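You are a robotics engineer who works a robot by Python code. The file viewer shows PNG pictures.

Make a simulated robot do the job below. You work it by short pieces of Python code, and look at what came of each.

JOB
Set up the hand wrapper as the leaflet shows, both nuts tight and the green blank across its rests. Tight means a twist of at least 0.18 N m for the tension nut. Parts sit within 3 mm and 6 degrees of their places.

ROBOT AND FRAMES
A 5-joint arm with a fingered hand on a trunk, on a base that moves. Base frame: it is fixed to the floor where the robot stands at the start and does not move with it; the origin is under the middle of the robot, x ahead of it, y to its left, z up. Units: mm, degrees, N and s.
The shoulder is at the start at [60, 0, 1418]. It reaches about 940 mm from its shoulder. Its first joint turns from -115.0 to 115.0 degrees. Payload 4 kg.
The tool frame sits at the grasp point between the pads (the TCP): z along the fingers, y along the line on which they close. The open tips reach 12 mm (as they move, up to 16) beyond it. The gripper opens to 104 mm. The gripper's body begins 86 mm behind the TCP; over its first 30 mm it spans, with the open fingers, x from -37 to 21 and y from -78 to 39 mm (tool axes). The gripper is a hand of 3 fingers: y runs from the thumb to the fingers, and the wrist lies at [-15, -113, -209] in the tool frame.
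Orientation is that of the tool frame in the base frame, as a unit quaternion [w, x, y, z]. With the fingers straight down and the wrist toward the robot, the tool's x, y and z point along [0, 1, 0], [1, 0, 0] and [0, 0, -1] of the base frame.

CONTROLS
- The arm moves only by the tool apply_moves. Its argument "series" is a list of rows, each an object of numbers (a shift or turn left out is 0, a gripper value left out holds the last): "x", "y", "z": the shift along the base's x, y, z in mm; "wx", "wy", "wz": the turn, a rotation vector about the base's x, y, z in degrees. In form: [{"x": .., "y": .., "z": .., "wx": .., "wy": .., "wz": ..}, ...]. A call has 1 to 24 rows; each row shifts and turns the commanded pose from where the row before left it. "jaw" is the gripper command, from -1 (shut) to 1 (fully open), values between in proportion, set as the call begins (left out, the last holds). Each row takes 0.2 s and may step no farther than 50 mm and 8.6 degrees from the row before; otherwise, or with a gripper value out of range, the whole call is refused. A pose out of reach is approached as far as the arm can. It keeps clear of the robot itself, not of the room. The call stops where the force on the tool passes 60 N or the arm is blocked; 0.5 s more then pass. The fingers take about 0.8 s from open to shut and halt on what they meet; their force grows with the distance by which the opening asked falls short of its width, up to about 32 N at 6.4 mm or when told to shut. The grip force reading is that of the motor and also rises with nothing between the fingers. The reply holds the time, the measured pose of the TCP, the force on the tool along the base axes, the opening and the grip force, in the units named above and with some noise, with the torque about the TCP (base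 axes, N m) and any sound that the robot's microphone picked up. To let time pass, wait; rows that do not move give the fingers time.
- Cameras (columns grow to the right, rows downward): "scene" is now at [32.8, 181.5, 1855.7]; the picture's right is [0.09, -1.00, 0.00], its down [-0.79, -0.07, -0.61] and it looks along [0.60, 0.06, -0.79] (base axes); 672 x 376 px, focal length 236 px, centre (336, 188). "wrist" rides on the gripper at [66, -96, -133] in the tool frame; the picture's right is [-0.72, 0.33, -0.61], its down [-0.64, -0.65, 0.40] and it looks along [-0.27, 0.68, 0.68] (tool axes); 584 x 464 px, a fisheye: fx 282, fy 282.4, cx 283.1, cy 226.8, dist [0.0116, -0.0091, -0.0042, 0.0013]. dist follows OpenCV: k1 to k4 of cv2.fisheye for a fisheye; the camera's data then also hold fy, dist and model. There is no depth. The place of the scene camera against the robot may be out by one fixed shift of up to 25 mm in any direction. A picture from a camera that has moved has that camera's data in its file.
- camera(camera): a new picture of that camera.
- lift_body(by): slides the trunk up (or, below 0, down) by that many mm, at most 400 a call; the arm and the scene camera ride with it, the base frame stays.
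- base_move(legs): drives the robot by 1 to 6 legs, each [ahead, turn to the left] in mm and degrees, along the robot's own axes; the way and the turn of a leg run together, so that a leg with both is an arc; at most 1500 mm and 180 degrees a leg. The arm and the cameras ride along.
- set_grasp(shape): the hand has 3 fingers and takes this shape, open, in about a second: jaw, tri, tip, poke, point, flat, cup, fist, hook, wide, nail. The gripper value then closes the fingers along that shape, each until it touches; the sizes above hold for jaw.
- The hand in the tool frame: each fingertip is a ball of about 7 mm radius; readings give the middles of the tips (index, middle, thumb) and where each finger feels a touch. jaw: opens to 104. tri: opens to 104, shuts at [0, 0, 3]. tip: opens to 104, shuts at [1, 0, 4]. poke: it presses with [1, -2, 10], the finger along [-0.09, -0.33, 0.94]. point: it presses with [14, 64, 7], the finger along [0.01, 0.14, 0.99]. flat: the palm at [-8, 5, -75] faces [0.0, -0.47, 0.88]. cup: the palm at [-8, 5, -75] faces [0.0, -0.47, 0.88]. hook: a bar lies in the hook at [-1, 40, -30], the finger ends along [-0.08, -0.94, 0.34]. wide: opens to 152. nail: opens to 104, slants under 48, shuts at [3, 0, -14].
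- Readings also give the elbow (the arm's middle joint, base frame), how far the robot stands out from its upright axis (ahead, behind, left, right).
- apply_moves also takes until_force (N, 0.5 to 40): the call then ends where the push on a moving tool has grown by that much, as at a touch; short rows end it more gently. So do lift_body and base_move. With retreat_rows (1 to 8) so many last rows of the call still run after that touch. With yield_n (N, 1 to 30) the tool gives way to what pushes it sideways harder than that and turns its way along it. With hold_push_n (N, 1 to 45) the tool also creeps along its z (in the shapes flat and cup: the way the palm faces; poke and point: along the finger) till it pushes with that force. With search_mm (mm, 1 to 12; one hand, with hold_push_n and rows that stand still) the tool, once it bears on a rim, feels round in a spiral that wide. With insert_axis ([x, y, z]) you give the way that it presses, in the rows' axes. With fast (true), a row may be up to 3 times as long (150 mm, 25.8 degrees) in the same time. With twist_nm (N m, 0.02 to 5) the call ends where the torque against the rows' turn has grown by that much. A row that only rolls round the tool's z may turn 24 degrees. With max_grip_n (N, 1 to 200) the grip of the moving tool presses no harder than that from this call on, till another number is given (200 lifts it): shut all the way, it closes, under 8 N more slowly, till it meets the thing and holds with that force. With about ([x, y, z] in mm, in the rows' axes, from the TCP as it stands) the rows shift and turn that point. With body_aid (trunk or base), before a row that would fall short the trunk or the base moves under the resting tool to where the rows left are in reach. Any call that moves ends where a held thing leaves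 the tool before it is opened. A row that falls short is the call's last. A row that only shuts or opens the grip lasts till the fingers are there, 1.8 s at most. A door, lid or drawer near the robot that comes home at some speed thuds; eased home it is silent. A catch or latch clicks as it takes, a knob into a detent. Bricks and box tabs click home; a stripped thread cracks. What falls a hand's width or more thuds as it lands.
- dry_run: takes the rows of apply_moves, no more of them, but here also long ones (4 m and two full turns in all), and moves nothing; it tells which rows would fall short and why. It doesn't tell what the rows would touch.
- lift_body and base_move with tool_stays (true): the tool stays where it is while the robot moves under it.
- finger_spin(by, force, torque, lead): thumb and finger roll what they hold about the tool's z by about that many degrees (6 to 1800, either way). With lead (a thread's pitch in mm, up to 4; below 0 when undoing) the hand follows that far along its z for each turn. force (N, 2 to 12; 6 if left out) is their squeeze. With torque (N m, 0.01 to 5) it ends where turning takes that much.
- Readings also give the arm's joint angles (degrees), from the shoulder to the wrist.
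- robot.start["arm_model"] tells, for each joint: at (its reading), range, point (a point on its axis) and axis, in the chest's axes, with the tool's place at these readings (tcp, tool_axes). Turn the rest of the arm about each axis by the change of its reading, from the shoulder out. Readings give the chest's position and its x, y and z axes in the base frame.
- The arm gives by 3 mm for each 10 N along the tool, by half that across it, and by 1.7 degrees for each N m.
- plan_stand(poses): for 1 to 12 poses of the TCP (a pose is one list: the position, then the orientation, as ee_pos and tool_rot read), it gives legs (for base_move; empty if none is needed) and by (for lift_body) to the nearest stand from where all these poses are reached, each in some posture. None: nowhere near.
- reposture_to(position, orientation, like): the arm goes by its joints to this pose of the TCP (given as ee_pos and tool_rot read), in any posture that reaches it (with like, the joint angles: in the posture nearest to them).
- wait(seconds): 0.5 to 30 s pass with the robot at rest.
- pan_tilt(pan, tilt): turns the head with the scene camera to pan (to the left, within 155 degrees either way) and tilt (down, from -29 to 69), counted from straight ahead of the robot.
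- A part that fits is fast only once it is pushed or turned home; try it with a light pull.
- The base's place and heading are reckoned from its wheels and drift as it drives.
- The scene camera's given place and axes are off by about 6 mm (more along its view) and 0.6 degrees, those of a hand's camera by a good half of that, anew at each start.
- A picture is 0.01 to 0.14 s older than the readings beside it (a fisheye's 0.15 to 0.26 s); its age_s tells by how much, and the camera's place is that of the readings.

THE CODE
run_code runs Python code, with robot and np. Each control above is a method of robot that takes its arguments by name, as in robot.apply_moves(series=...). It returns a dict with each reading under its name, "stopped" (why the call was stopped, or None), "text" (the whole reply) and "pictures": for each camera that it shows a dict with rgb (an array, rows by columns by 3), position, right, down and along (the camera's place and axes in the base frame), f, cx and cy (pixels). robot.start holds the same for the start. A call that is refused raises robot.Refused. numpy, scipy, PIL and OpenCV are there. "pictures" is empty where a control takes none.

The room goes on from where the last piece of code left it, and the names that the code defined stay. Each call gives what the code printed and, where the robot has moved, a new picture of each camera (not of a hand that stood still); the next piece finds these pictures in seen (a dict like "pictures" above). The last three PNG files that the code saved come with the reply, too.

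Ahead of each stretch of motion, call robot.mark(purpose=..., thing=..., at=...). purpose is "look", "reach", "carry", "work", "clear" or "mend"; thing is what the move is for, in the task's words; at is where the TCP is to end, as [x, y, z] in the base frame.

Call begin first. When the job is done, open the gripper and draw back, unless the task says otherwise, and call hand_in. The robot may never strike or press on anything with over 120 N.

Request:
begin()

```text
The code runs in /workdir/runs/start0.
t: 0.0
ee_pos: [310.0, -137.6, 955.6]
tool_rot: [0.203, 0.857, 0.454, 0.137]
ft_force: [-0.2, -0.4, -0.1]
moment: [0.03, -0.02, -0.01]
grip_width: 103.6
finger_force: 0.1
shape: jaw
fingertips: [[6.9, 57.9, 3.1], [-11.0, 58.2, 4.4], [-1.3, -59.1, 1.9]]
joint angles: [32.2, 96.5, 0.0, 133.4, 0.0, -115.2, 3.1]
elbow: [339.4, -178.4, 1341.4]
trunk travel left (down, up): [-931.0, 59.0]
robot x, y, heading: [-1.6, -1.2, 0.1]
stands out: [426.0, 286.0, 326.0, 326.0]
chest position: [0.3, 0.6, 1418.1]
chest axes: [[1.0, 0.0, 0.0], [0.0, 1.0, 0.0], [0.0, 0.0, 1.0]]
head pan, tilt: [5.3, 52.6]
at 0 s; pictures: scene, wrist
```

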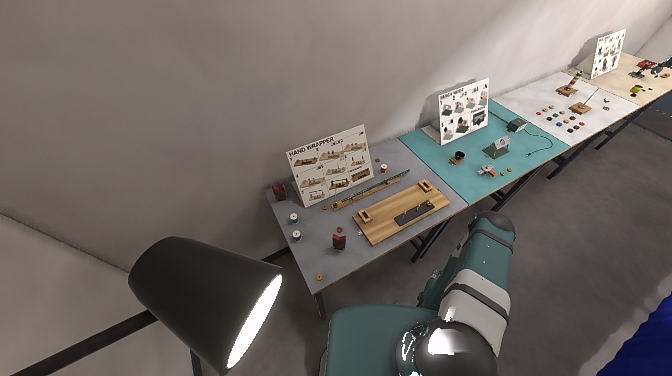

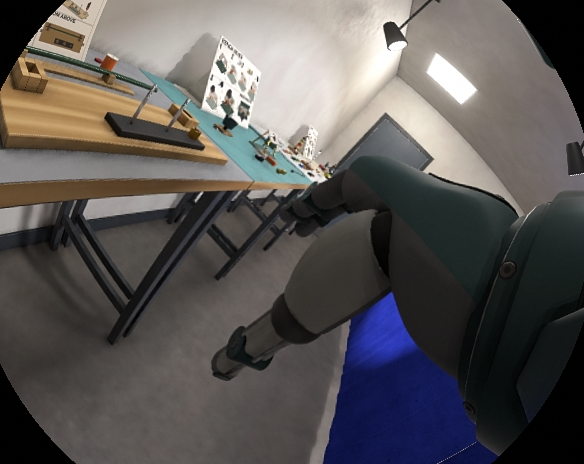

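```python
import numpy as np, cv2, json
from PIL import Image
s=robot.start
for k,v in s.items():
    if k not in('pictures','text'): print(k,v)
for c,p in s['pictures'].items():
    print(c,{k:v for k,v in p.items() if k!='rgb'})
def crop(p,box,scale,name):
    im=Image.fromarray(np.asarray(p['rgb']).astype(np.uint8)).crop(box)
    im=im.resize((int(im.width*scale),int(im.height*scale)),Image.LANCZOS); im.save(name)
crop(s['pictures']['scene'],(250,110,480,310),5,'a.png')
```

```text
stopped None
t 0.0
ee_pos [310.0, -137.6, 955.6]
tool_rot [0.203, 0.857, 0.454, 0.137]
ft_force [-0.2, -0.4, -0.1]
moment [0.03, -0.02, -0.01]
grip_width 103.6
finger_force 0.1
shape jaw
fingertips [[6.9, 57.9, 3.1], [-11.0, 58.2, 4.4], [-1.3, -59.1, 1.9]]
joint angles [32.2, 96.5, 0.0, 133.4, 0.0, -115.2, 3.1]
elbow [339.4, -178.4, 1341.4]
trunk travel left (down, up) [-931.0, 59.0]
robot x, y, heading [-1.6, -1.2, 0.1]
stands out [426.0, 286.0, 326.0, 326.0]
chest position [0.3, 0.6, 1418.1]
chest axes [[1.0, 0.0, 0.0], [0.0, 1.0, 0.0], [0.0, 0.0, 1.0]]
head pan, tilt [5.3, 52.6]
arm_model {'at': [32.23, 96.53, 0.0, 133.4, 0.0, -115.17, 3.1], 'range': [[-112.0, 112.0], [-18.0, 155.0], [0.0, 0.0], [2.0, 147.0], [0.0, 0.0], [-115.0, 115.0], [-172.0, 172.0]], 'point': [[60.0, 0.0, -99.9], [60.0, 0.0, 0.1], [145.5, -54.0, -11.5], [341.6, -177.6, -75.7], [288.5, -144.1, -177.3], [132.4, -45.7, -332.6], [186.1, -79.6, -361.9]], 'axis': [[0.0, 0.0, -1.0], [0.5334, 0.8459, 0.0], [0.0, 0.0, 0.0], [0.5334, 0.8459, 0.0], [0.0, 0.0, 0.0], [0.5334, 0.8459, 0.0], [0.7681, -0.4843, -0.4188]], 'slides': [False, False, False, False, False, False, False], 'tcp': [310.0, -137.6, -462.4], 'tool_axes': [[0.5517, 0.8326, 0.0491], [0.7218, -0.5062, 0.4721], [0.4179, -0.225, -0.8802]]}
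scene {'position': array([  32.8,  181.5, 1855.7]), 'right': array([ 0.0919, -0.9958,  0.    ]), 'down': array([-0.7915, -0.073 , -0.6068]), 'along': array([ 0.6042,  0.0557, -0.7949]), 'f': 236.1, 'cx': 336.0, 'cy': 188.0, 'age_s': 0.088}
wrist {'position': array([ 221.3,   -4.2, 1030.3]), 'right': array([-0.417 , -0.6253,  0.6597]), 'down': array([-0.6555, -0.2959, -0.6948]), 'along': array([ 0.6297, -0.7222, -0.2865]), 'f': 282.0, 'cx': 283.1, 'cy': 226.8, 'fy': 282.4, 'dist': array([ 0.0116, -0.0091, -0.0042,  0.0013]), 'model': 'fisheye', 'age_s': 0.212}
at 0 s; pictures: a.png
```

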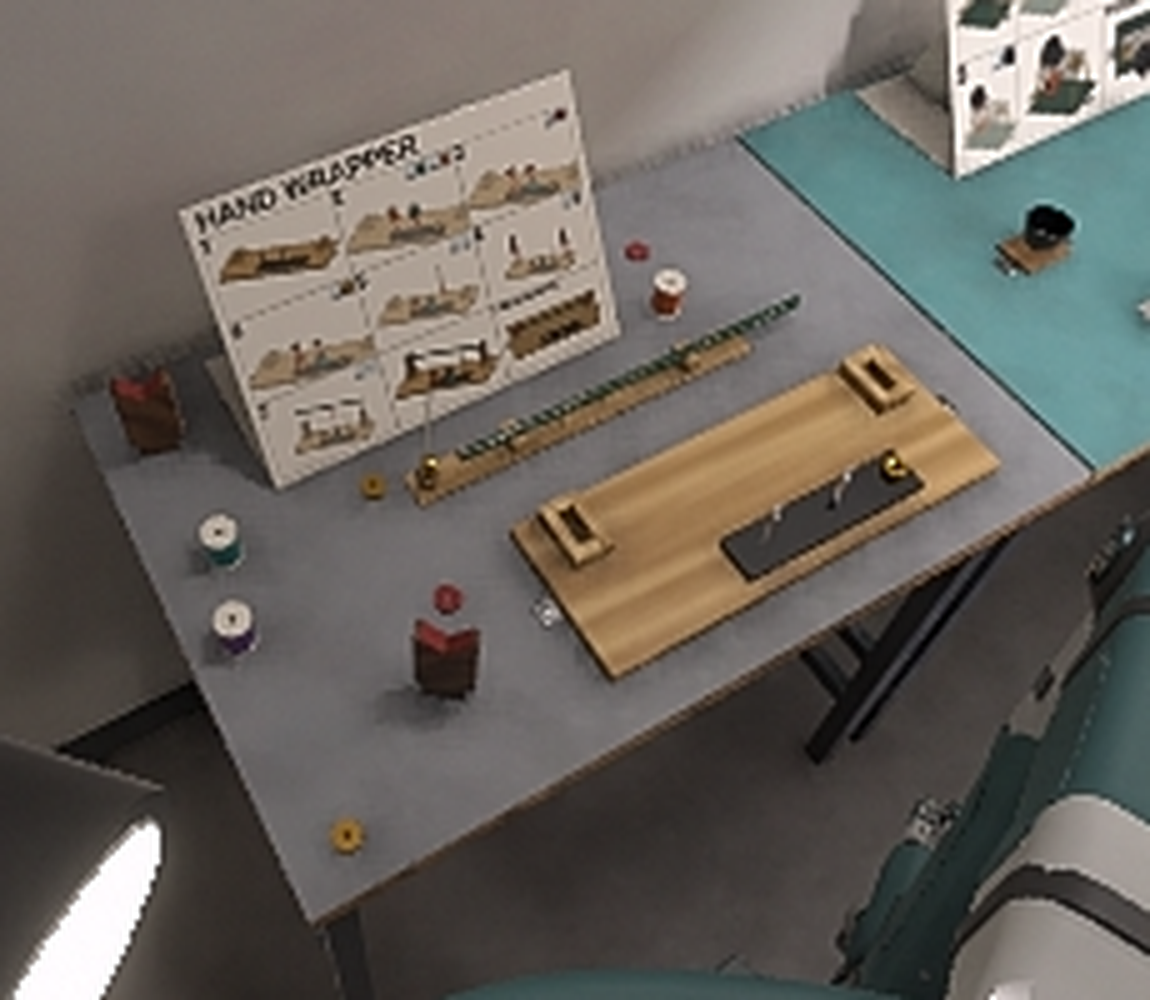

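```python
from scipy.spatial.transform import Rotation as R
from PIL import ImageDraw
def ray(p,u,v):
    fx=p['f']; fy=p.get('fy',fx)
    x=(u-p['cx'])/fx; y=(v-p['cy'])/fy
    if p.get('model')=='fisheye':
        k=p['dist']; td=np.hypot(x,y); t=td
        for _ in range(20):
            t=t-(t*(1+k[0]*t**2+k[1]*t**4+k[2]*t**6+k[3]*t**8)-td)/(1+3*k[0]*t**2+5*k[1]*t**4+7*k[2]*t**6+9*k[3]*t**8)
        d=np.array([x/max(td,1e-9)*np.sin(t),y/max(td,1e-9)*np.sin(t),np.cos(t)])
    else: d=np.array([x,y,1.])
    w=d[0]*np.array(p['right'])+d[1]*np.array(p['down'])+d[2]*np.array(p['along'])
    return w/np.linalg.norm(w)
def proj(p,P):
    P=np.asarray(P,float); q=P-np.array(p['position'])
    x=q@np.array(p['right']); y=q@np.array(p['down']); z=q@np.array(p['along'])
    fx=p['f']; fy=p.get('fy',fx)
    if p.get('model')=='fisheye':
        k=p['dist']; r=np.hypot(x,y); t=np.arctan2(r,z); td=t*(1+k[0]*t**2+k[1]*t**4+k[2]*t**6+k[3]*t**8)
        r=np.maximum(r,1e-9)
        return np.stack([p['cx']+fx*td*x/r,p['cy']+fy*td*y/r],-1)
    return np.stack([p['cx']+fx*x/z,p['cy']+fy*y/z],-1)
def onz(p,u,v,z):
    d=ray(p,u,v); o=np.array(p['position']); return o+d*(z-o[2])/d[2]
def tri(obs):
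    A=np.zeros((3,3)); b=np.zeros(3)
    for p,u,v in obs:
        d=ray(p,u,v); M=np.eye(3)-np.outer(d,d); A+=M; b+=M@np.array(p['position'])
    X=np.linalg.solve(A,b)
    return X,[np.round(proj(p,X)-[u,v],1).tolist() for p,u,v in obs]
def zoom(p,box,scale,name,grid=10,pts=None):
    im=Image.fromarray(np.asarray(p['rgb']).astype(np.uint8)).crop(box)
    im=im.resize((int(im.width*scale),int(im.height*scale)),Image.BICUBIC)
    d=ImageDraw.Draw(im)
    if grid:
        for u in range(int(np.ceil(box[0]/grid))*grid,box[2],grid):
            X=(u-box[0]+.5)*scale; d.line([X,0,X,8],fill=(255,255,0)); d.text((X+2,8),str(u),fill=(255,255,0))
        for v in range(int(np.ceil(box[1]/grid))*grid,box[3],grid):
            Y=(v-box[1]+.5)*scale; d.line([0,Y,8,Y],fill=(255,255,0)); d.text((10,Y-5),str(v),fill=(255,255,0))
    if pts is not None:
        for P in pts:
            u,v=proj(p,P); X=(u-box[0]+.5)*scale; Y=(v-box[1]+.5)*scale
            d.line([X-4,Y,X+4,Y],fill=(255,0,255)); d.line([X,Y-4,X,Y+4],fill=(255,0,255))
    im.save(name)
S0=s['pictures']['scene']; W0=s['pictures']['wrist']
zoom(W0,(0,0,280,220),4,'a.png',20)
zoom(S0,(340,170,460,255),9,'b.png',10)
```

```text
at 0 s; pictures: a.png, b.png
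```

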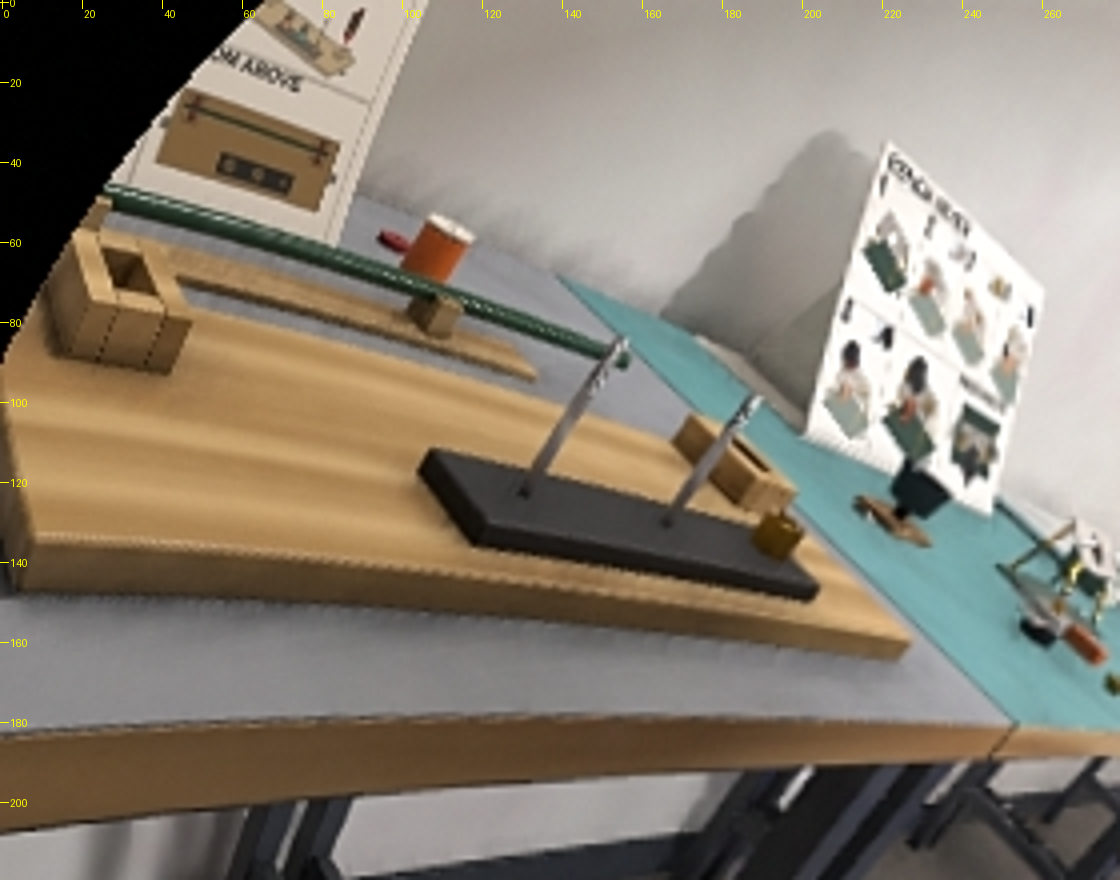

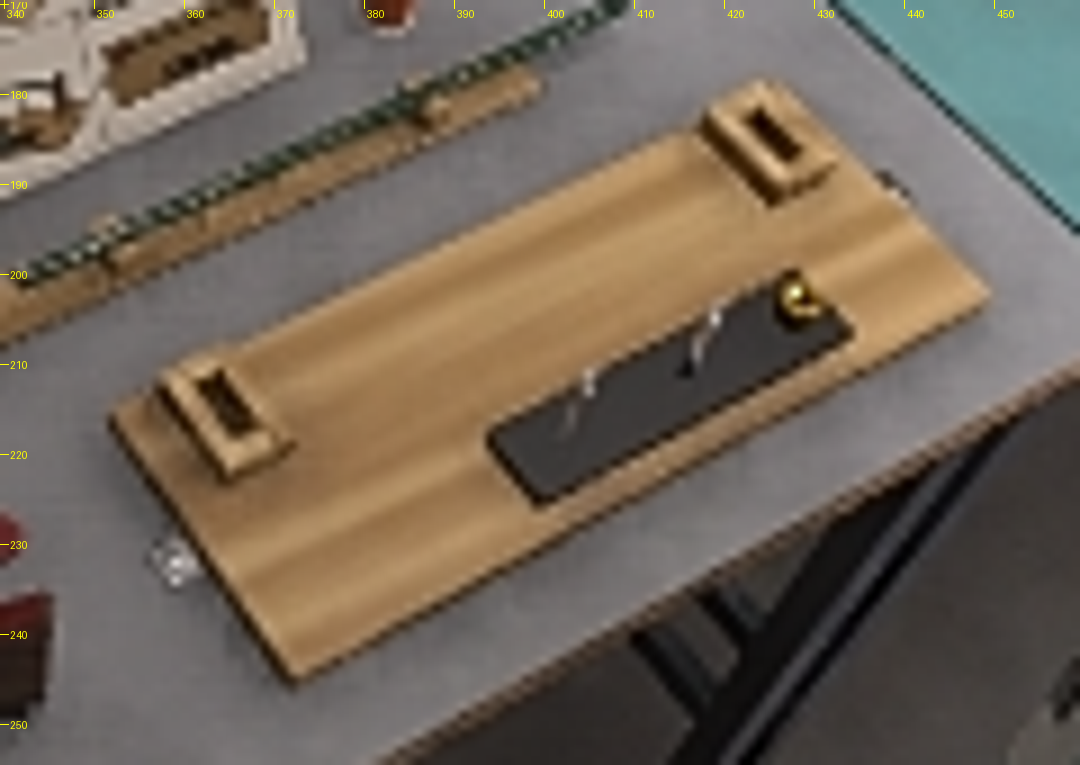

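```python
pairs={'board FL top':((372,244.3),(8,134.5)),'board FR top':((449.5,202),(227,160)),'plate FL':((399.3,224.5),(120,131)),'plate FR':((434,206),(204,145.5)),
'plate BL':((393.7,217.5),(107,112)),'post1 top':((405,211.5),(154.5,84.5)),'post2 top':((419,204.5),(188.5,99)),'table corner':((468.5,205),(253,180.5)),'orange top':((383.6,166),(112,56.5)),'blank tip':((409.5,169.5),(156,89))}
for k,(a,b) in pairs.items():
    X,e=tri([(S0,*a),(W0,*b)]); print(k,X.round(0),e)
```

```text
board FL top [480.  63. 878.] [[0.1, -0.0], [-0.4, 0.1]]
board FR top [ 740. -317.  881.] [[-0.6, -0.3], [1.2, 0.8]]
plate FL [584. -60. 889.] [[-0.2, 0.0], [0.5, 0.2]]
plate FR [ 699. -231.  895.] [[-0.5, -0.2], [1.2, 0.7]]
plate BL [616. -34. 893.] [[-0.3, 0.0], [1.1, 0.3]]
post1 top [612. -71. 959.] [[-0.4, -0.0], [1.1, 0.4]]
post2 top [ 655. -137.  960.] [[-0.4, -0.1], [1.0, 0.5]]
table corner [ 740. -412.  869.] [[-1.1, -0.6], [1.8, 1.4]]
orange top [926.   6. 908.] [[-0.3, 0.1], [0.7, 0.2]]
blank tip [ 927. -135.  894.] [[-0.6, -0.0], [1.2, 0.5]]
at 0 s; pictures: none, as the robot has not moved
```

```python
def ortho(p,z,o,ang,ur,vr,res,name,grid=50):
    # u to the right (table frame), v away ; ang = heading of v
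    a=np.radians(ang); ev=np.array([np.cos(a),np.sin(a),0]); eu=np.array([np.sin(a),-np.cos(a),0])
    us=np.arange(ur[0],ur[1],res); vs=np.arange(vr[1],vr[0],-res)
    U,V=np.meshgrid(us,vs)
    P=np.array([o[0],o[1],z])+U[...,None]*eu+V[...,None]*ev
    uv=proj(p,P).astype(np.float32)
    im=cv2.remap(np.asarray(p['rgb']).astype(np.uint8),uv[...,0],uv[...,1],cv2.INTER_CUBIC)
    im=Image.fromarray(im); d=ImageDraw.Draw(im)
    for u in np.arange(np.ceil(ur[0]/grid)*grid,ur[1],grid):
        X=(u-ur[0])/res; d.line([X,0,X,10],fill=(255,255,0)); d.text((X+2,10),'%g'%u,fill=(255,255,0))
    for v in np.arange(np.ceil(vr[0]/grid)*grid,vr[1],grid):
        Y=(vr[1]-v)/res; d.line([0,Y,10,Y],fill=(255,255,0)); d.text((12,Y-5),'%g'%v,fill=(255,255,0))
    if name: im.save(name)
    return im
ortho(S0,862,(0,0),34.4,(-700,1000),(-300,1200),1.5,'a.png',100)
print(robot.camera(camera='scene').keys())
```

```text
dict_keys(['stopped', 'text', 'taken', 'pictures'])
at 0 s; pictures: a.png
```

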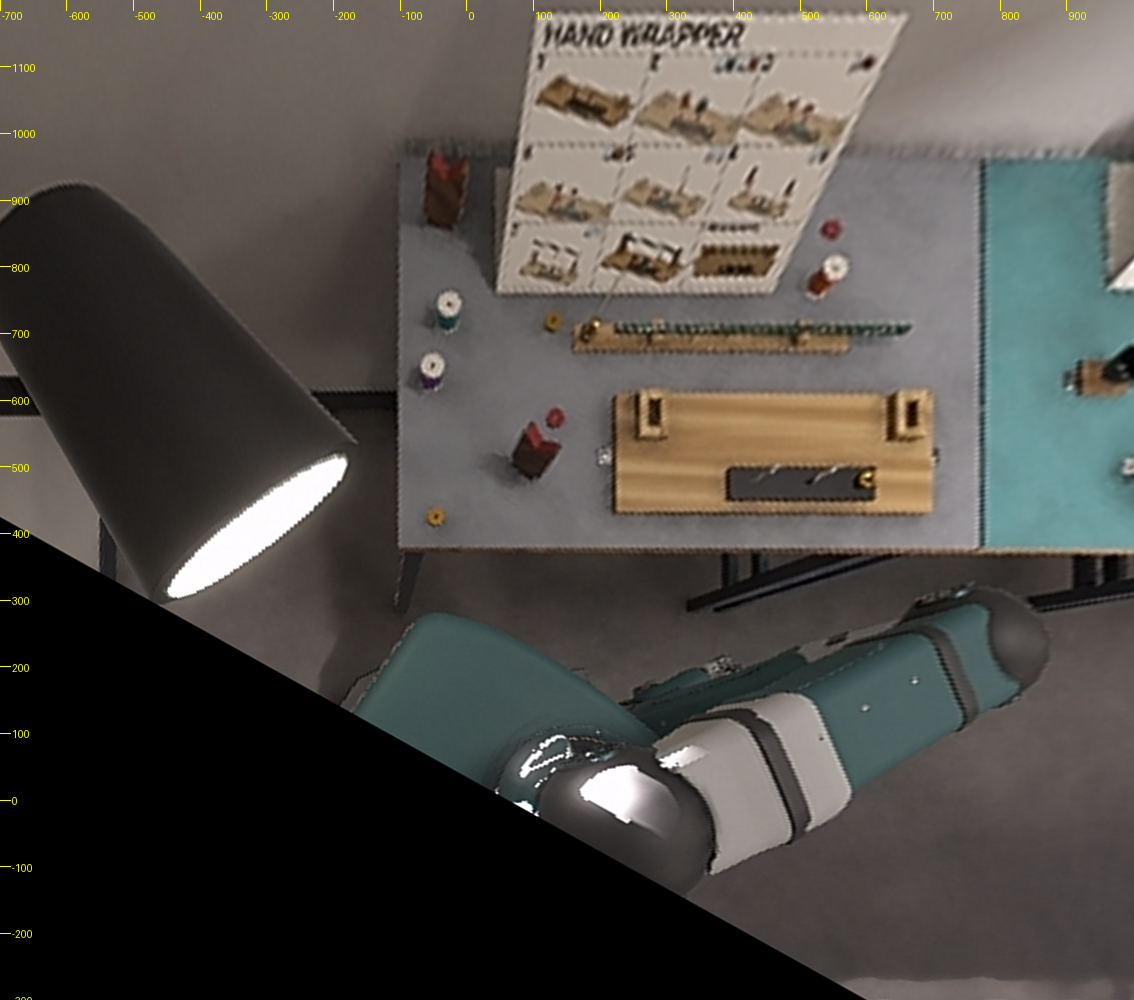

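```python
robot.mark(purpose='look',thing='floor, base and table legs',at=[310,-138,956])
r=robot.pan_tilt(pan=20,tilt=69)
print(r['text'])
S1=r['pictures']['scene'] if r['pictures'] else robot.camera(camera='scene')['pictures']['scene']
print({k:v for k,v in S1.items() if k!='rgb'})
zoom(S1,(0,0,672,376),2,'a.png',50)
```

```text
t: 1.2
ee_pos: [310.0, -137.6, 955.6]
tool_rot: [0.203, 0.857, 0.454, 0.137]
ft_force: [0.8, 0.8, -0.3]
moment: [-0.01, 0.01, 0.0]
grip_width: 103.6
finger_force: 0.1
shape: jaw
fingertips: [[6.9, 57.9, 3.1], [-11.0, 58.2, 4.4], [-1.3, -59.1, 1.9]]
joint angles: [32.2, 96.5, 0.0, 133.4, 0.0, -115.2, 3.1]
elbow: [339.4, -178.4, 1341.4]
trunk travel left (down, up): [-931.0, 59.0]
robot x, y, heading: [-1.6, -1.2, 0.1]
stands out: [426.0, 286.0, 326.0, 326.0]
chest position: [0.3, 0.6, 1418.1]
chest axes: [[1.0, 0.0, 0.0], [0.0, 1.0, 0.0], [0.0, 0.0, 1.0]]
head pan, tilt: [19.9, 68.7]
{'position': array([   3.1,  195.8, 1833. ]), 'right': array([ 0.3409, -0.9401,  0.    ]), 'down': array([-0.8761, -0.3177, -0.3627]), 'along': array([ 0.341 ,  0.1236, -0.9319]), 'f': 236.1, 'cx': 336.0, 'cy': 188.0, 'age_s': 0.08}
at 1 s; pictures: scene, wrist, a.png
```

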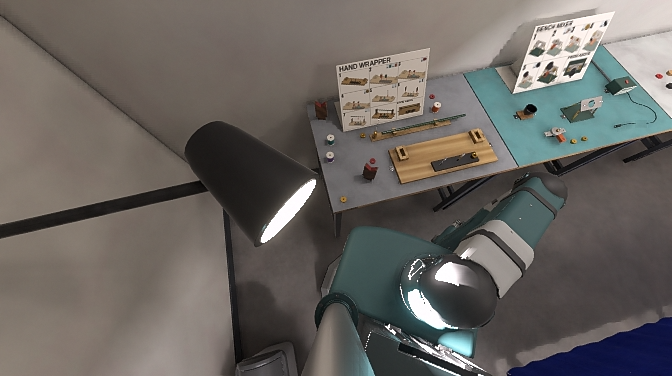

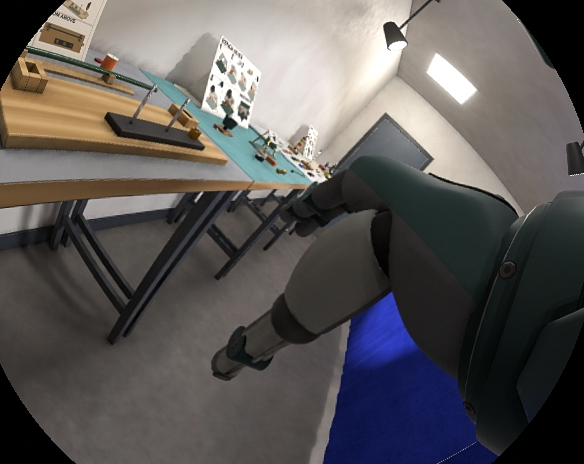

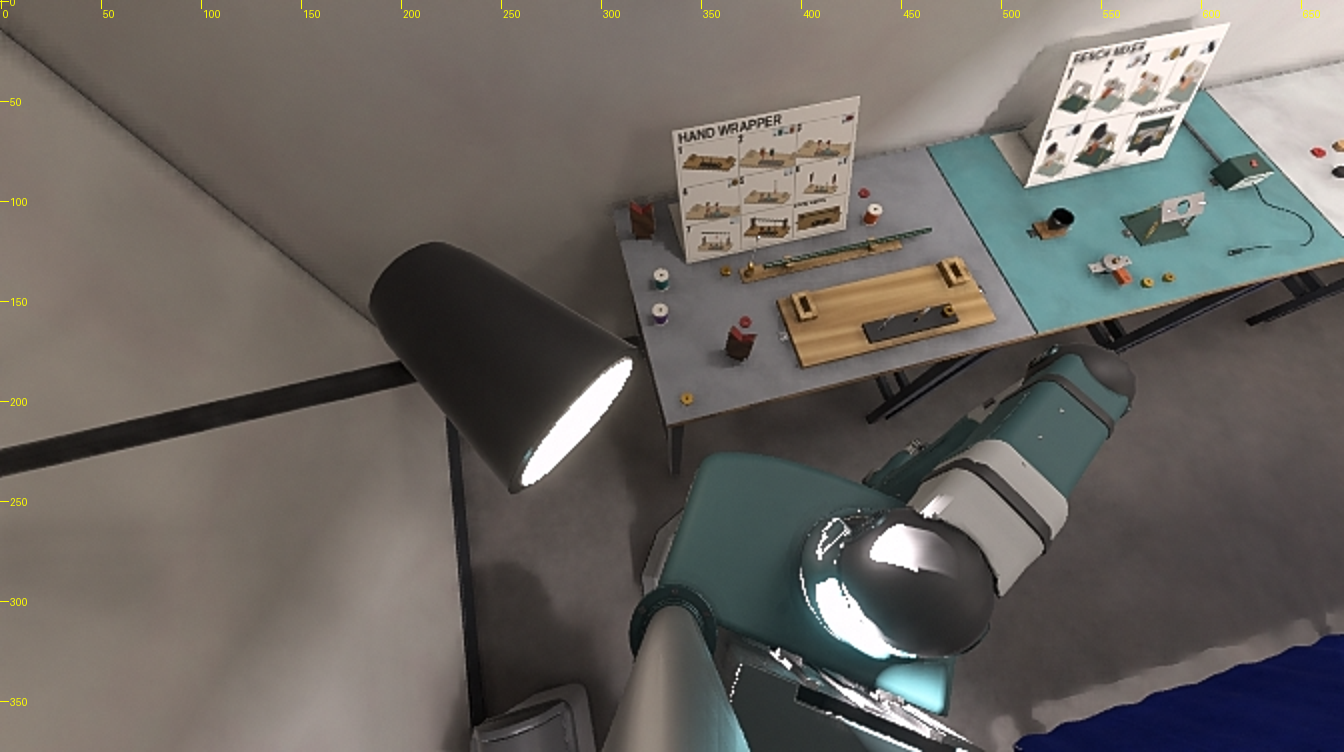

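```python
a0=np.radians(34.4); EV=np.array([np.cos(a0),np.sin(a0),0]); EU=np.array([np.sin(a0),-np.cos(a0),0]); EZ=np.array([0,0,1.])
def T2B(u,v,z): return u*EU+v*EV+z*EZ
def B2T(P): P=np.asarray(P,float); return np.array([P@EU,P@EV,P[2]])
for k,(a,b) in {'lamp tip':((283,268),(317,175)),'lamp low':((229,371),(257,246)),'plate corner':((340,308),(353,229))}.items():
    X,e=tri([(S0,*a),(S1,*b)]); print(k,X.round(0),B2T(X).round(0),e)
for uv in [(322,290),(330,265),(341,255)]:
    print([onz(S1,*uv,z).round(0) for z in (100,300)])
print('leg foot',B2T(onz(S1,337,236,0)).round(0),B2T(onz(S1,434,210,0)).round(0),B2T(onz(S1,557,176,0)).round(0))
print('wall', B2T(onz(S1,228,220,0)).round(0),B2T(onz(S1,240,360,0)).round(0))
print('blue', B2T(onz(S1,510,373,0)).round(0),B2T(onz(S1,670,317,0)).round(0))
AM=s['arm_model']; JI=[0,1,3,5,6]
def fk(q):
    # q: 5 joint readings -> chest frame tool pose, elbow
    Rm=np.eye(3); t=np.zeros(3); pts=[]
    for j,qq in zip(JI,q):
        ax=np.array(AM['axis'][j]); ax/=np.linalg.norm(ax); p=np.array(AM['point'][j])
        pts.append(Rm@p+t)
        Rj=R.from_rotvec(ax*np.radians(qq-AM['at'][j])).as_matrix()
        t=Rm@(p-Rj@p)+t; Rm=Rm@Rj
    Rt=R.from_matrix(np.array(AM['tool_axes']).T).as_matrix()
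    return Rm@np.array(AM['tcp'])+t, Rm@Rt, pts
for q in ([0,0,0,0,0],[0,90,0,0,0],[0,90,90,0,0]):
    P,Rm,pts=fk(q); print(q,P.round(1),Rm.round(3).T.tolist(),np.round(pts,1).tolist())
ortho(S1,0,(0,0),34.4,(-1000,1500),(-800,1200),2.5,'a.png',200)
```

```text
lamp tip [ 184.  304. 1378.] [-147.  323. 1378.] [[-0.2, -0.1], [0.2, 0.1]]
lamp low [   9.  391. 1272.] [-318.  229. 1272.] [[-1.1, -0.2], [0.8, 0.4]]
plate corner [247. 190. 694.] [-17. 311. 694.] [[-1.5, -0.2], [1.3, 0.5]]
[array([-89., 263., 100.]), array([-78., 255., 300.])]
[array([ 80., 268., 100.]), array([ 71., 260., 300.])]
[array([170., 218., 100.]), array([151., 216., 300.])]
leg foot [-73. 417.   0.] [734. 423.   0.] [1865.  441.    0.]
wall [-877.  754.    0.] [-884. -200.    0.]
blue [ 777. -701.    0.] [2003. -690.    0.]
[0, 0, 0, 0, 0] [ 95.3  15.1 929.4] [[0.0, 1.0, -0.0], [-0.799, 0.0, 0.602], [0.602, -0.0, 0.799]] [[60.0, 0.0, -99.9], [60.0, 0.0, 0.1], [97.4, -0.0, 339.5], [60.1, -0.0, 694.1], [60.1, -0.1, 764.1]]
[0, 90, 0, 0, 0] [989.3  15.  -35.2] [[0.0, 1.0, -0.0], [0.602, -0.0, 0.799], [0.799, -0.0, -0.602]] [[60.0, 0.0, -99.9], [60.0, 0.0, 0.1], [399.4, -0.1, -37.3], [754.0, -0.1, 0.0], [824.0, -0.1, 0.0]]
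[0, 90, 90, 0, 0] [ 401.5   15.  -627.3] [[0.0, 1.0, 0.0], [0.799, -0.0, -0.602], [-0.602, 0.0, -0.799]] [[60.0, 0.0, -99.9], [60.0, 0.0, 0.1], [399.4, -0.1, -37.3], [436.8, -0.1, -392.0], [436.8, -0.1, -461.9]]
at 1 s; pictures: a.png
```

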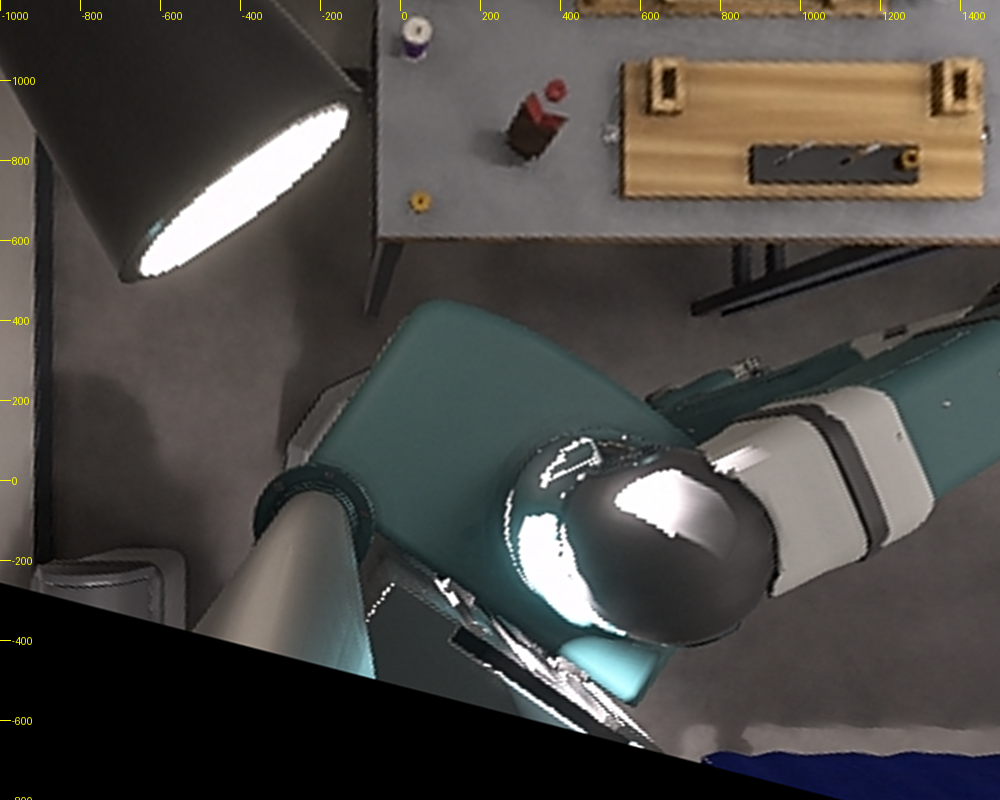

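```python
P0_,R0_,pts0=fk([0,0,0,0,0]); OFF=P0_-pts0[3]   # wrist->TCP at zero config
TH_DOWN=180-np.degrees(np.arctan2(0.602,0.799))
def Rz(a): return R.from_euler('z',a,degrees=True).as_matrix()
def Ry(a): return R.from_euler('y',a,degrees=True).as_matrix()
def q2R(q): return R.from_quat([q[1],q[2],q[3],q[0]]).as_matrix()
def R2q(M): q=R.from_matrix(M).as_quat(); return [q[3],q[0],q[1],q[2]]
ST={}
def upd(r):
    for k in ('ee_pos','tool_rot','chest position','chest axes','joint angles','grip_width','fingertips','robot x, y, heading','ft_force','moment','shape'):
        if k in r: ST[k]=r[k]
    return r
upd(r)
def chest():
    return np.array(ST['chest position']),np.array(ST['chest axes']).T
def shoulder():
    c,M=chest(); return c+M@np.array([60,0,0.])
def orient(P,th=None,roll=0,sh=None):
    th=TH_DOWN if th is None else th
    sh=shoulder() if sh is None else sh
    Rl=Ry(th)@Rz(roll); o=Rl@OFF
    d=np.asarray(P)[:2]-sh[:2]; rr=np.hypot(*d)
    az=np.degrees(np.arctan2(d[1],d[0])-np.arcsin(o[1]/rr))
    return Rz(az)@Rl@R0_,az
def params(M,P=None):
    # pitch, roll of a (feasible) tool orientation
    P=np.array(ST['ee_pos']) if P is None else P
    Q=M@R0_.T; W=P-Q@OFF; d=W-shoulder(); az=np.degrees(np.arctan2(d[1],d[0]))
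    L=Rz(-az)@Q; th=np.degrees(np.arctan2(L[0,2],L[2,2]))%360
    L2=Ry(-th)@L
    return th,np.degrees(np.arctan2(L2[1,0],L2[0,0])),az
def cur(): return np.array(ST['ee_pos'],float),q2R(ST['tool_rot'])
def rows_from(poses,start=None):
    P,M=cur() if start is None else start; out=[]
    for P2,M2 in poses:
        w=np.degrees(R.from_matrix(M2@M.T).as_rotvec()); d=P2-P
        out.append(dict(x=float(d[0]),y=float(d[1]),z=float(d[2]),wx=float(w[0]),wy=float(w[1]),wz=float(w[2]))); P,M=P2,M2
    return out
def path(wps,step=40,astep=7,blend=40,ease=True):
    # wps: list of (P,th,roll); smooth feasible path from the present pose
    P,M=cur(); th,ro,_=params(M)
    K=[np.r_[P,th,ro]]+[np.r_[np.asarray(w[0],float),TH_DOWN if len(w)<2 or w[1] is None else w[1],0 if len(w)<3 else w[2]] for w in wps]
    pts=[K[0]]
    for i in range(1,len(K)-1):
        a,b,c=K[i-1],K[i],K[i+1]; la=np.linalg.norm((b-a)[:3]); lc=np.linalg.norm((c-b)[:3])
        p1=b+(a-b)*min(blend/max(la,1e-6),.5); p2=b+(c-b)*min(blend/max(lc,1e-6),.5)
        pts+=list(np.linspace(pts[-1],p1,30))[1:]
        pts+=[(1-t)**2*p1+2*t*(1-t)*b+t*t*p2 for t in np.linspace(0,1,15)[1:]]
    pts+=list(np.linspace(pts[-1],K[-1],40))[1:]
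    pts=np.array(pts); Ms=[orient(p[:3],p[3],p[4])[0] for p in pts]
    c=[0]
    for i in range(1,len(pts)):
        c.append(c[-1]+max(np.linalg.norm(pts[i,:3]-pts[i-1,:3])/step,np.degrees(R.from_matrix(Ms[i]@Ms[i-1].T).magnitude())/astep)+1e-9)
    c=np.array(c); n=max(1,int(np.ceil(c[-1]+(1 if ease and c[-1]>1.5 else 0))))
    w=np.ones(n)
    if ease and n>2: w[0]=w[-1]=.5
    ss=np.cumsum(w)/w.sum()*c[-1]
    out=[]
    for x in ss:
        p=np.array([np.interp(x,c,pts[:,j]) for j in range(5)]); out.append((p[:3],orient(p[:3],p[3],p[4])[0]))
    return out
PICS=[]
def show(r,keys=('t','stopped','ee_pos','ft_force','moment','grip_width','finger_force','fingertips','joint angles')):
    print({k:r.get(k) for k in keys if k in r})
    extra=[l for l in r['text'].split('\n') if not any(l.startswith(k) for k in ('t:','ee_pos','tool_rot','ft_force','moment','grip_width','finger_force','shape','fingertips','joint angles','elbow','trunk travel','robot x','stands out','chest','head pan'))]
    if extra: print('  ',extra)
def go(wps,step=40,astep=7,blend=40,dry=False,**kw):
    rows=rows_from(path(wps,step,astep,blend))
    if dry:
        print(len(rows),robot.dry_run(series=rows[:24])['text']); return
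    while rows:
        r=upd(robot.apply_moves(series=rows[:24],**kw)); rows=rows[24:]
        if r['stopped']: break
    show(r); return r
print(OFF,TH_DOWN,params(cur()[1]))
go([([400,-60,1130],None,0)],dry=True)
```

```text
[ 35.29121892  15.10462296 235.29117754] 143.0041022424705 (np.float64(114.75833505676607), np.float64(2.811469125411554), np.float64(-33.01770963426626))
7 would fall short: row 3, 4, 5, 6, 7 (row 3: joint 3 at its end (1 is at the shoulder); short by 13.0 mm and 2.0 degrees; the last pose is in reach with the trunk moved by -650.0 mm; with body_aid the robot looks for a place from which the rows are in reach)
fingertips at the last pose, as now bent (base frame): [[458.0, -67.0, 1127.0], [455.0, -84.0, 1126.0], [342.0, -47.0, 1128.0]]
at 1 s; pictures: scene, wrist
```

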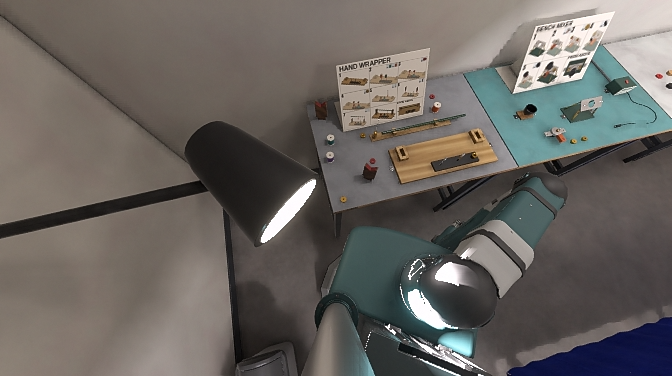

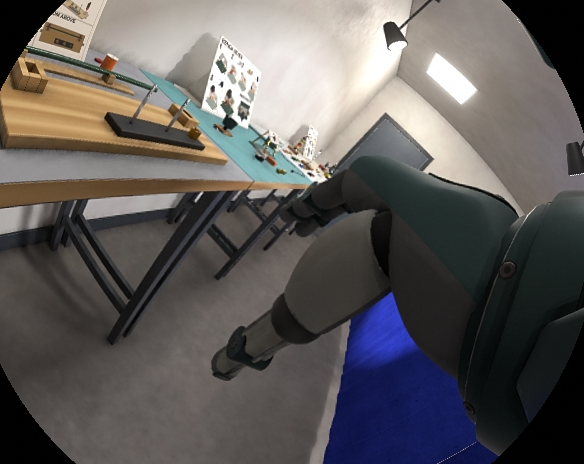

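```python
L1=np.hypot(37.4,339.4); L2=np.hypot(37.3,354.6); A1=np.degrees(np.arctan2(37.4,339.4)); A2=np.degrees(np.arctan2(-37.3,354.6))
def ik(P,th=None,roll=0,sh=None):
    th=TH_DOWN if th is None else th; sh=shoulder() if sh is None else sh
    M,az=orient(P,th,roll,sh); W=np.asarray(P)-(M@R0_.T)@OFF; d=W-sh
    rr=d[0]*np.cos(np.radians(az))+d[1]*np.sin(np.radians(az)); D=np.hypot(rr,d[2])
    c=(D*D-L1*L1-L2*L2)/(2*L1*L2)
    if abs(c)>1: return None
    e=np.degrees(np.arccos(c)); b=np.degrees(np.arctan2(rr,d[2]))-np.degrees(np.arctan2(L2*np.sin(np.radians(e)),L1+L2*np.cos(np.radians(e))))
    q2=b-A1; q4=e+A1-A2
    return np.round([az,q2,q4,th-q2-q4,roll],1)
print(ik([450,-100,1080]))
robot.mark(purpose='reach',thing='the hand wrapper and its leaflet',at=[450,-100,1080])
r=go([([450,-100,1080],None,0)])
robot.mark(purpose='reach',thing='the hand wrapper and its leaflet',at=T2B(478,476,1080).tolist())
r=upd(robot.base_move(legs=[[0,-41.4],[273,0],[0,60.8]])); print(r['text'])
r=upd(robot.pan_tilt(pan=0,tilt=55))
```

```text
[-16.6  42.2 138.5 -37.7   0. ]
{'t': 2.9, 'stopped': None, 'ee_pos': [450.1, -100.1, 1080.3], 'ft_force': [-0.7, 0.3, 0.1], 'moment': [-0.01, 0.01, -0.03], 'grip_width': 103.7, 'finger_force': 0.0, 'fingertips': [[6.9, 57.9, 3.1], [-11.0, 58.2, 4.4], [-1.3, -59.1, 1.9]], 'joint angles': [16.5, 42.1, 0.0, 138.6, 0.0, -37.8, 0.1]}
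   ["joints allow a turn about the tool's z of: [0.0, 0.0]"]
t: 9.6
ee_pos: [660.4, -102.3, 1079.7]
tool_rot: [0.0, 0.676, 0.737, 0.001]
ft_force: [0.0, 0.1, 0.8]
moment: [0.0, 0.01, 0.01]
grip_width: 103.7
finger_force: 0.0
shape: jaw
fingertips: [[6.9, 57.9, 3.1], [-11.0, 58.2, 4.4], [-1.3, -59.1, 1.9]]
joint angles: [16.5, 42.3, 0.0, 138.6, 0.0, -38.1, 0.2]
elbow: [516.9, -132.4, 1643.6]
trunk travel left (down, up): [-931.0, 59.0]
robot x, y, heading: [207.5, -175.7, 21.8]
stands out: [522.0, 286.0, 326.0, 326.0]
chest position: [207.7, -175.4, 1418.6]
chest axes: [[0.93, 0.3675, 0.0], [-0.3675, 0.93, 0.0], [0.0, 0.0, 1.0]]
head pan, tilt: [19.9, 68.7]
at 11 s; pictures: scene, wrist
```

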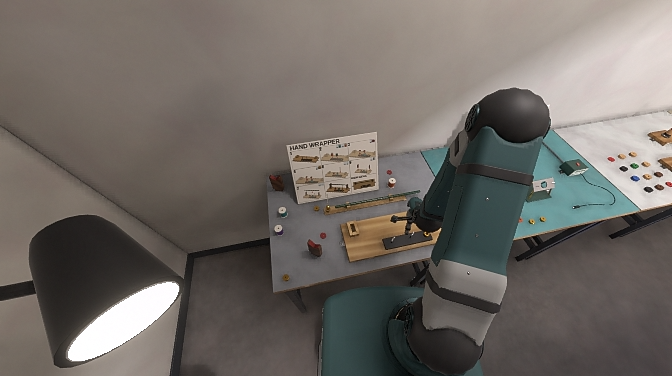

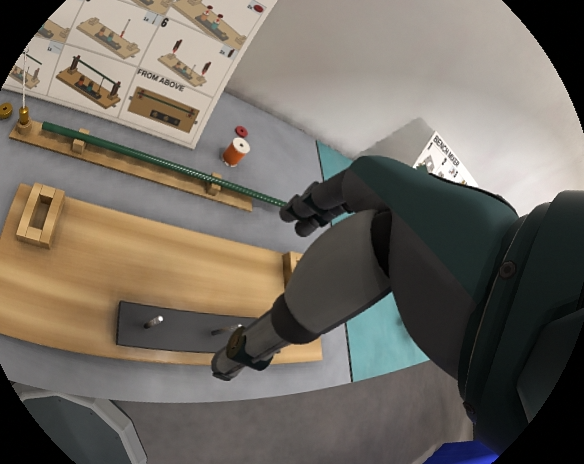

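```python
S2=seen['scene']; W2=seen['wrist']
zoom(S2,(260,120,440,290),6,'a.png',10)
zoom(W2,(0,0,300,260),4,'b.png',20)
print(B2T(shoulder()),B2T(cur()[0]),B2T(W2['position']))
```

```text
[ 275.38885551  130.8236791  1418.6       ] [ 457.76085399  486.93933971 1079.7       ] [ 353.05965574  435.97995308 1212.3       ]
at 11 s; pictures: a.png, b.png
```

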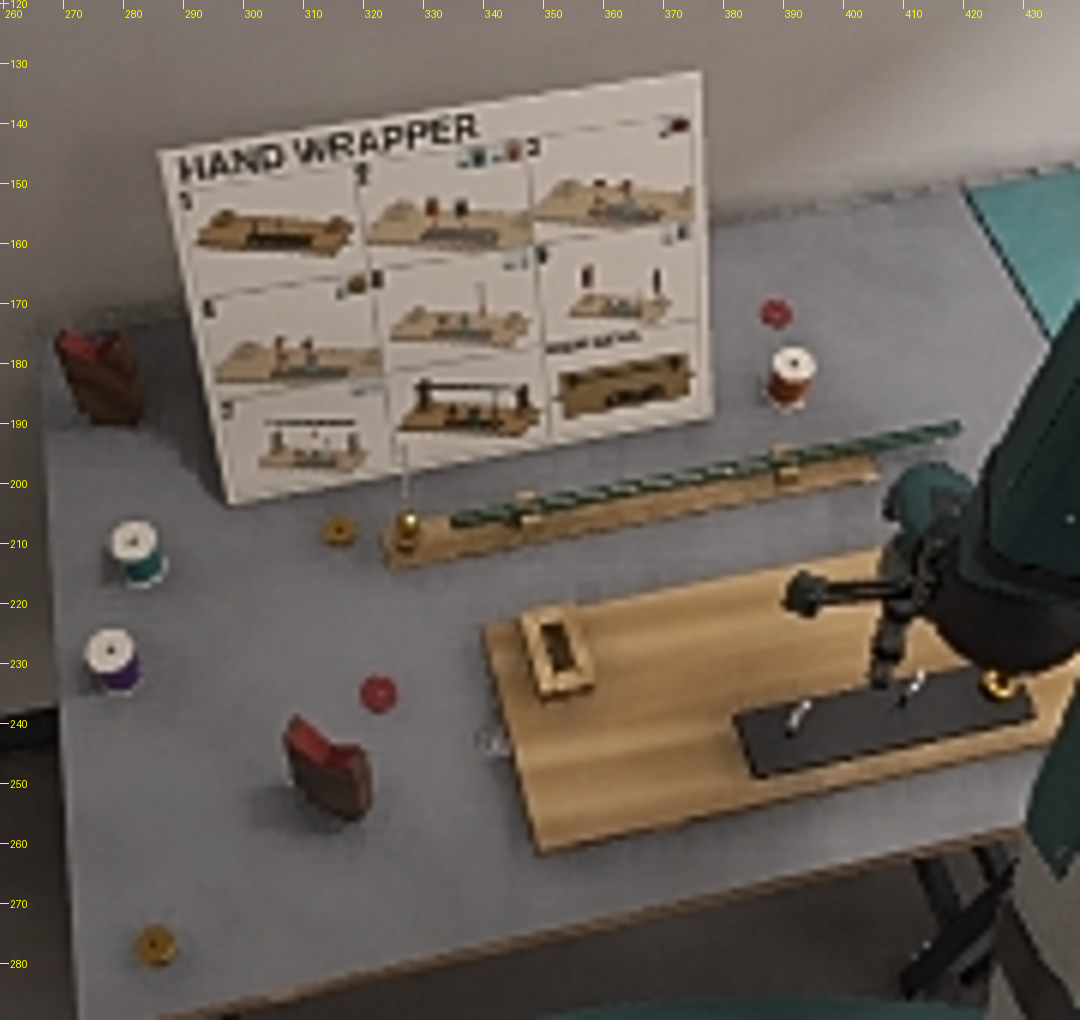

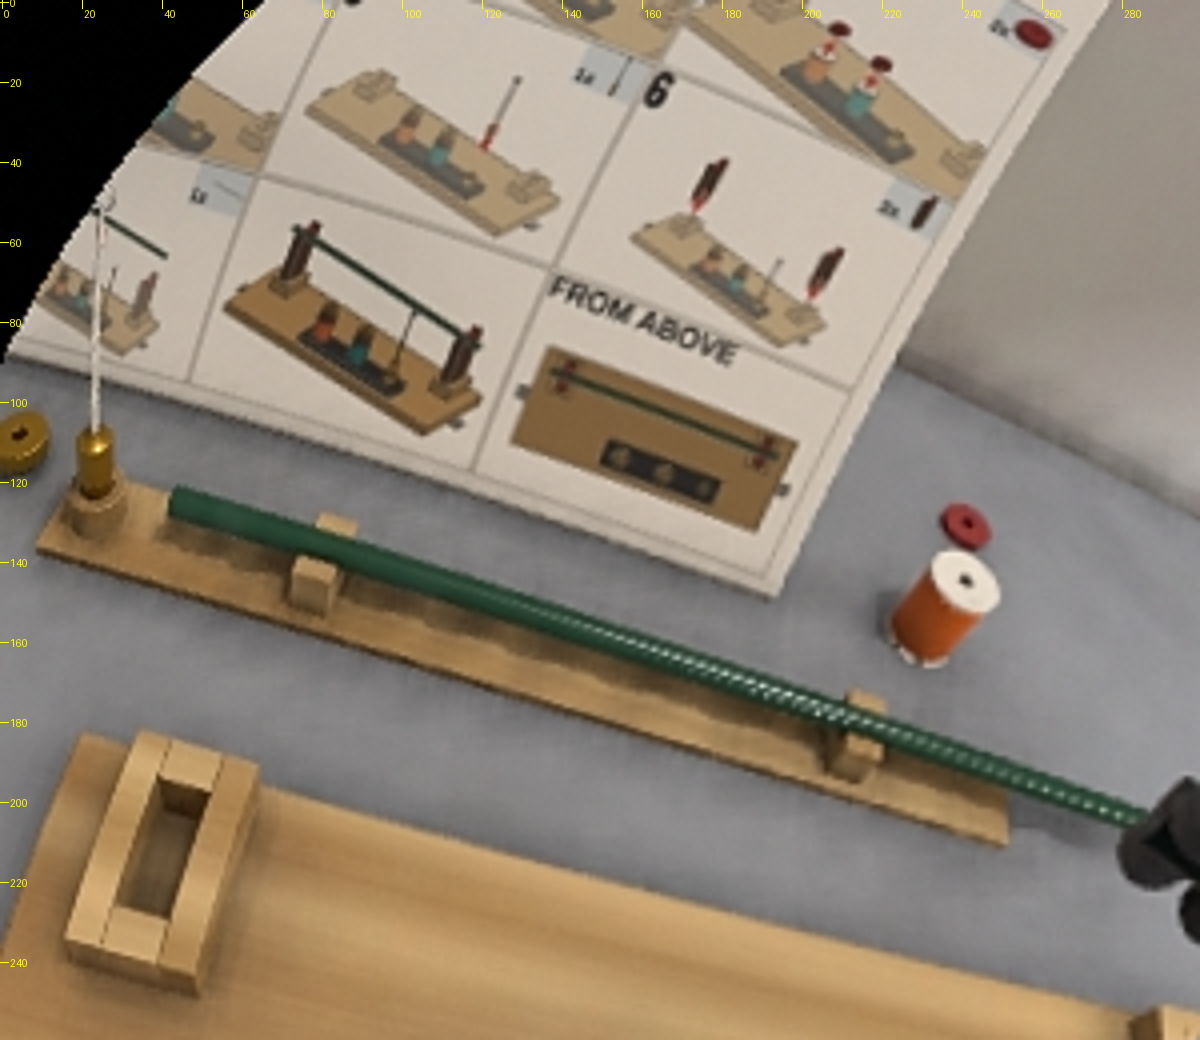

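```python
for k,(a,b) in {'TL':((285.6,152),(285.5,144.7)),'TR':((363.6,123.7),(376.3,131.3)),'BL':((305,207.5),(297.7,203.7)),'BR':((373.7,176.3),(378.2,188.8)),'orange top':((383.6,166),(391.8,180)),'teal top':((293.3,216),(281.7,209.3)),'red1':((339.3,229.5),(322.5,235)),'red2':((377,159.8),(388.8,171.6)),'nut1':((324.3,207),(315.8,207.8)),'nut2':((319,277),(285.3,276.8))}.items():
    X,e=tri([(S0,*a),(S2,*b)]); print(k,B2T(X).round(0),e)
for k,(a,b,c) in {'orange top':((383.6,166),(391.8,180),(240.7,144.3)),'red2':((377,159.8),(388.8,171.6),(241,130)),'nut1':((324.3,207),(315.8,207.8),(4.5,108)),'BR':((373.7,176.3),(378.2,188.8),(193.5,149))}.items():
    X,e=tri([(S0,*a),(S2,*b),(W2,*c)]); print(k,B2T(X).round(0),e)
X,e=tri([(W0,112,56.5),(W2,240.7,144.3)]); print('orange W',B2T(X),e)
X,e=tri([(W0,154.5,84.5),(W2,161,318.5)]); print('post W',B2T(X),e)
print('lamp',B2T(tri([(S0,283,268),(S1,317,175),(S2,183,281)])[0]))
```

```text
TL [  49.  927. 1103.] [[-0.2, -0.6], [0.1, 0.6]]
TR [ 470.  922. 1103.] [[-0.0, -0.2], [0.0, 0.2]]
BL [ 49. 780. 835.] [[-0.2, -0.4], [0.1, 0.4]]
BR [469. 773. 846.] [[-0.0, -0.1], [0.0, 0.1]]
orange top [545. 793. 872.] [[-0.1, -0.2], [0.0, 0.2]]
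teal top [-27. 740. 875.] [[-0.3, -0.6], [0.1, 0.7]]
red1 [138. 582. 845.] [[-0.2, -0.5], [0.1, 0.6]]
red2 [569. 880. 831.] [[-0.0, -0.1], [0.0, 0.1]]
nut1 [133. 727. 850.] [[-0.2, -0.5], [0.1, 0.6]]
nut2 [-46. 432. 850.] [[-0.4, -0.9], [0.2, 1.1]]
orange top [518. 761. 922.] [[0.8, -1.0], [-0.9, 0.1], [-1.4, 1.9]]
red2 [539. 842. 885.] [[0.8, -0.8], [-0.9, -0.0], [-1.2, 1.5]]
nut1 [130. 718. 873.] [[0.0, -1.4], [-0.4, -0.0], [-2.2, 4.4]]
BR [453. 753. 881.] [[0.5, -0.7], [-0.6, -0.2], [-1.5, 2.1]]
orange W [531.50473124 789.4647586  902.75872737] [[0.2, 0.2], [-0.2, -0.3]]
post W [416.29951936 478.02665546 955.56340031] [[0.6, 0.3], [-0.8, -0.8]]
lamp [-146.58020552  308.07241171 1407.65895968]
at 11 s; pictures: none, as the robot has not moved
```

```python
Pc,Mc=cur()
CAMP=Mc.T@(W2['position']-Pc); CAMR=Mc.T@np.array([W2['right'],W2['down'],W2['along']]).T
print(CAMP,CAMR.T)
def vcam(P,th=None,roll=0,sh=None):
    M,_=orient(P,th,roll,sh); A=M@CAMR
    d={k:W2[k] for k in ('f','fy','cx','cy','dist','model')}
    d.update(position=np.asarray(P)+M@CAMP,right=A[:,0],down=A[:,1],along=A[:,2]); return d
LC=[T2B(47,910,1120),T2B(460,910,1120),T2B(460,765,862),T2B(47,765,862)]
for c in [(306,708,1024,130),(280,700,1040,133),(260,700,1060,135),(280,690,1080,138),(250,690,1080,135)]:
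    P=T2B(*c[:3]); v=vcam(P,c[3]); print(c,B2T(v['position']).round(0),[proj(v,x).round(0).tolist() for x in LC],ik(P,c[3]))
print('guide top',B2T(tri([(S2,326.3,191),(W2,24.7,50)])[0]))
```

```text
[  66.28645258  -95.66403025 -132.65164726] [[-0.71849969  0.32642372 -0.61419142]
 [-0.64110246 -0.6530262   0.40307174]
 [-0.26949786  0.68340042  0.67844423]]
(306, 708, 1024, 130) [ 230.  591. 1132.] [[190.0, -40.0], [433.0, 192.0], [289.0, 360.0], [21.0, 167.0]] [ 29.9  62.2 107.1 -39.3   0. ]
(280, 700, 1040, 133) [ 210.  585. 1154.] [[213.0, -21.0], [443.0, 212.0], [299.0, 364.0], [50.0, 177.0]] [ 32.4  58.4 109.3 -34.6   0. ]
(260, 700, 1060, 135) [ 194.  587. 1178.] [[224.0, -0.0], [446.0, 233.0], [301.0, 372.0], [67.0, 191.0]] [ 34.4  54.8 110.  -29.8   0. ]
(280, 690, 1080, 138) [ 210.  586. 1204.] [[203.0, -6.0], [430.0, 217.0], [288.0, 352.0], [63.0, 183.0]] [ 32.4  50.5 112.  -24.5   0. ]
(250, 690, 1080, 135) [ 186.  576. 1198.] [[227.0, 20.0], [438.0, 243.0], [298.0, 373.0], [78.0, 200.0]] [ 35.5  51.  113.5 -29.5   0. ]
guide top [ 184.02611037  705.69367361 1007.0436478 ]
at 11 s; pictures: none, as the robot has not moved
```

```python
def plane_img(p,o,ex,ey,xr,yr,res,name=None):
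    xs=np.arange(xr[0],xr[1],res); ys=np.arange(yr[1],yr[0],-res); X,Y=np.meshgrid(xs,ys)
    P=o+X[...,None]*ex+Y[...,None]*ey; uv=proj(p,P).astype(np.float32)
    im=Image.fromarray(cv2.remap(np.asarray(p['rgb']).astype(np.uint8),uv[...,0],uv[...,1],cv2.INTER_CUBIC))
    if name: im.save(name)
    return im
ley=(LC[0]-LC[3]); ley/=np.linalg.norm(ley)
def avg(cam='wrist',n=4):
    ps=[robot.camera(camera=cam)['pictures'][cam] for _ in range(n)]
    p=dict(ps[-1]); p['rgb']=np.mean([np.asarray(q['rgb'],float) for q in ps],0).round().astype(np.uint8)
    for k in ('position','right','down','along'): p[k]=np.mean([q[k] for q in ps],0)
    return p
W2=avg()
plane_img(W2,LC[3],EU,ley,(-10,440),(-10,310),0.35,'b.png')
robot.mark(purpose='reach',thing='teal spool (reading the leaflet on the way)',at=T2B(255,680,1065).tolist())
r=go([(T2B(255,680,1065),135,0)],jaw=0.3)
W3=avg()
plane_img(W3,LC[3],EU,ley,(-10,440),(-10,310),0.35,'a.png')
```

```text
{'t': 12.9, 'stopped': None, 'ee_pos': [702.4, 172.7, 1066.8], 'ft_force': [-0.3, 0.1, -0.4], 'moment': [-0.03, 0.01, 0.02], 'grip_width': 68.1, 'finger_force': 0.0, 'fingertips': [[6.4, 40.7, 4.4], [-10.8, 40.8, 4.5], [0.3, -40.9, 2.5]], 'joint angles': [-13.4, 52.4, 0.0, 114.8, 0.0, -32.2, 0.1]}
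   ["joints allow a turn about the tool's z of: [0.0, 0.0]"]
at 13 s; pictures: scene, wrist, b.png, a.png
```

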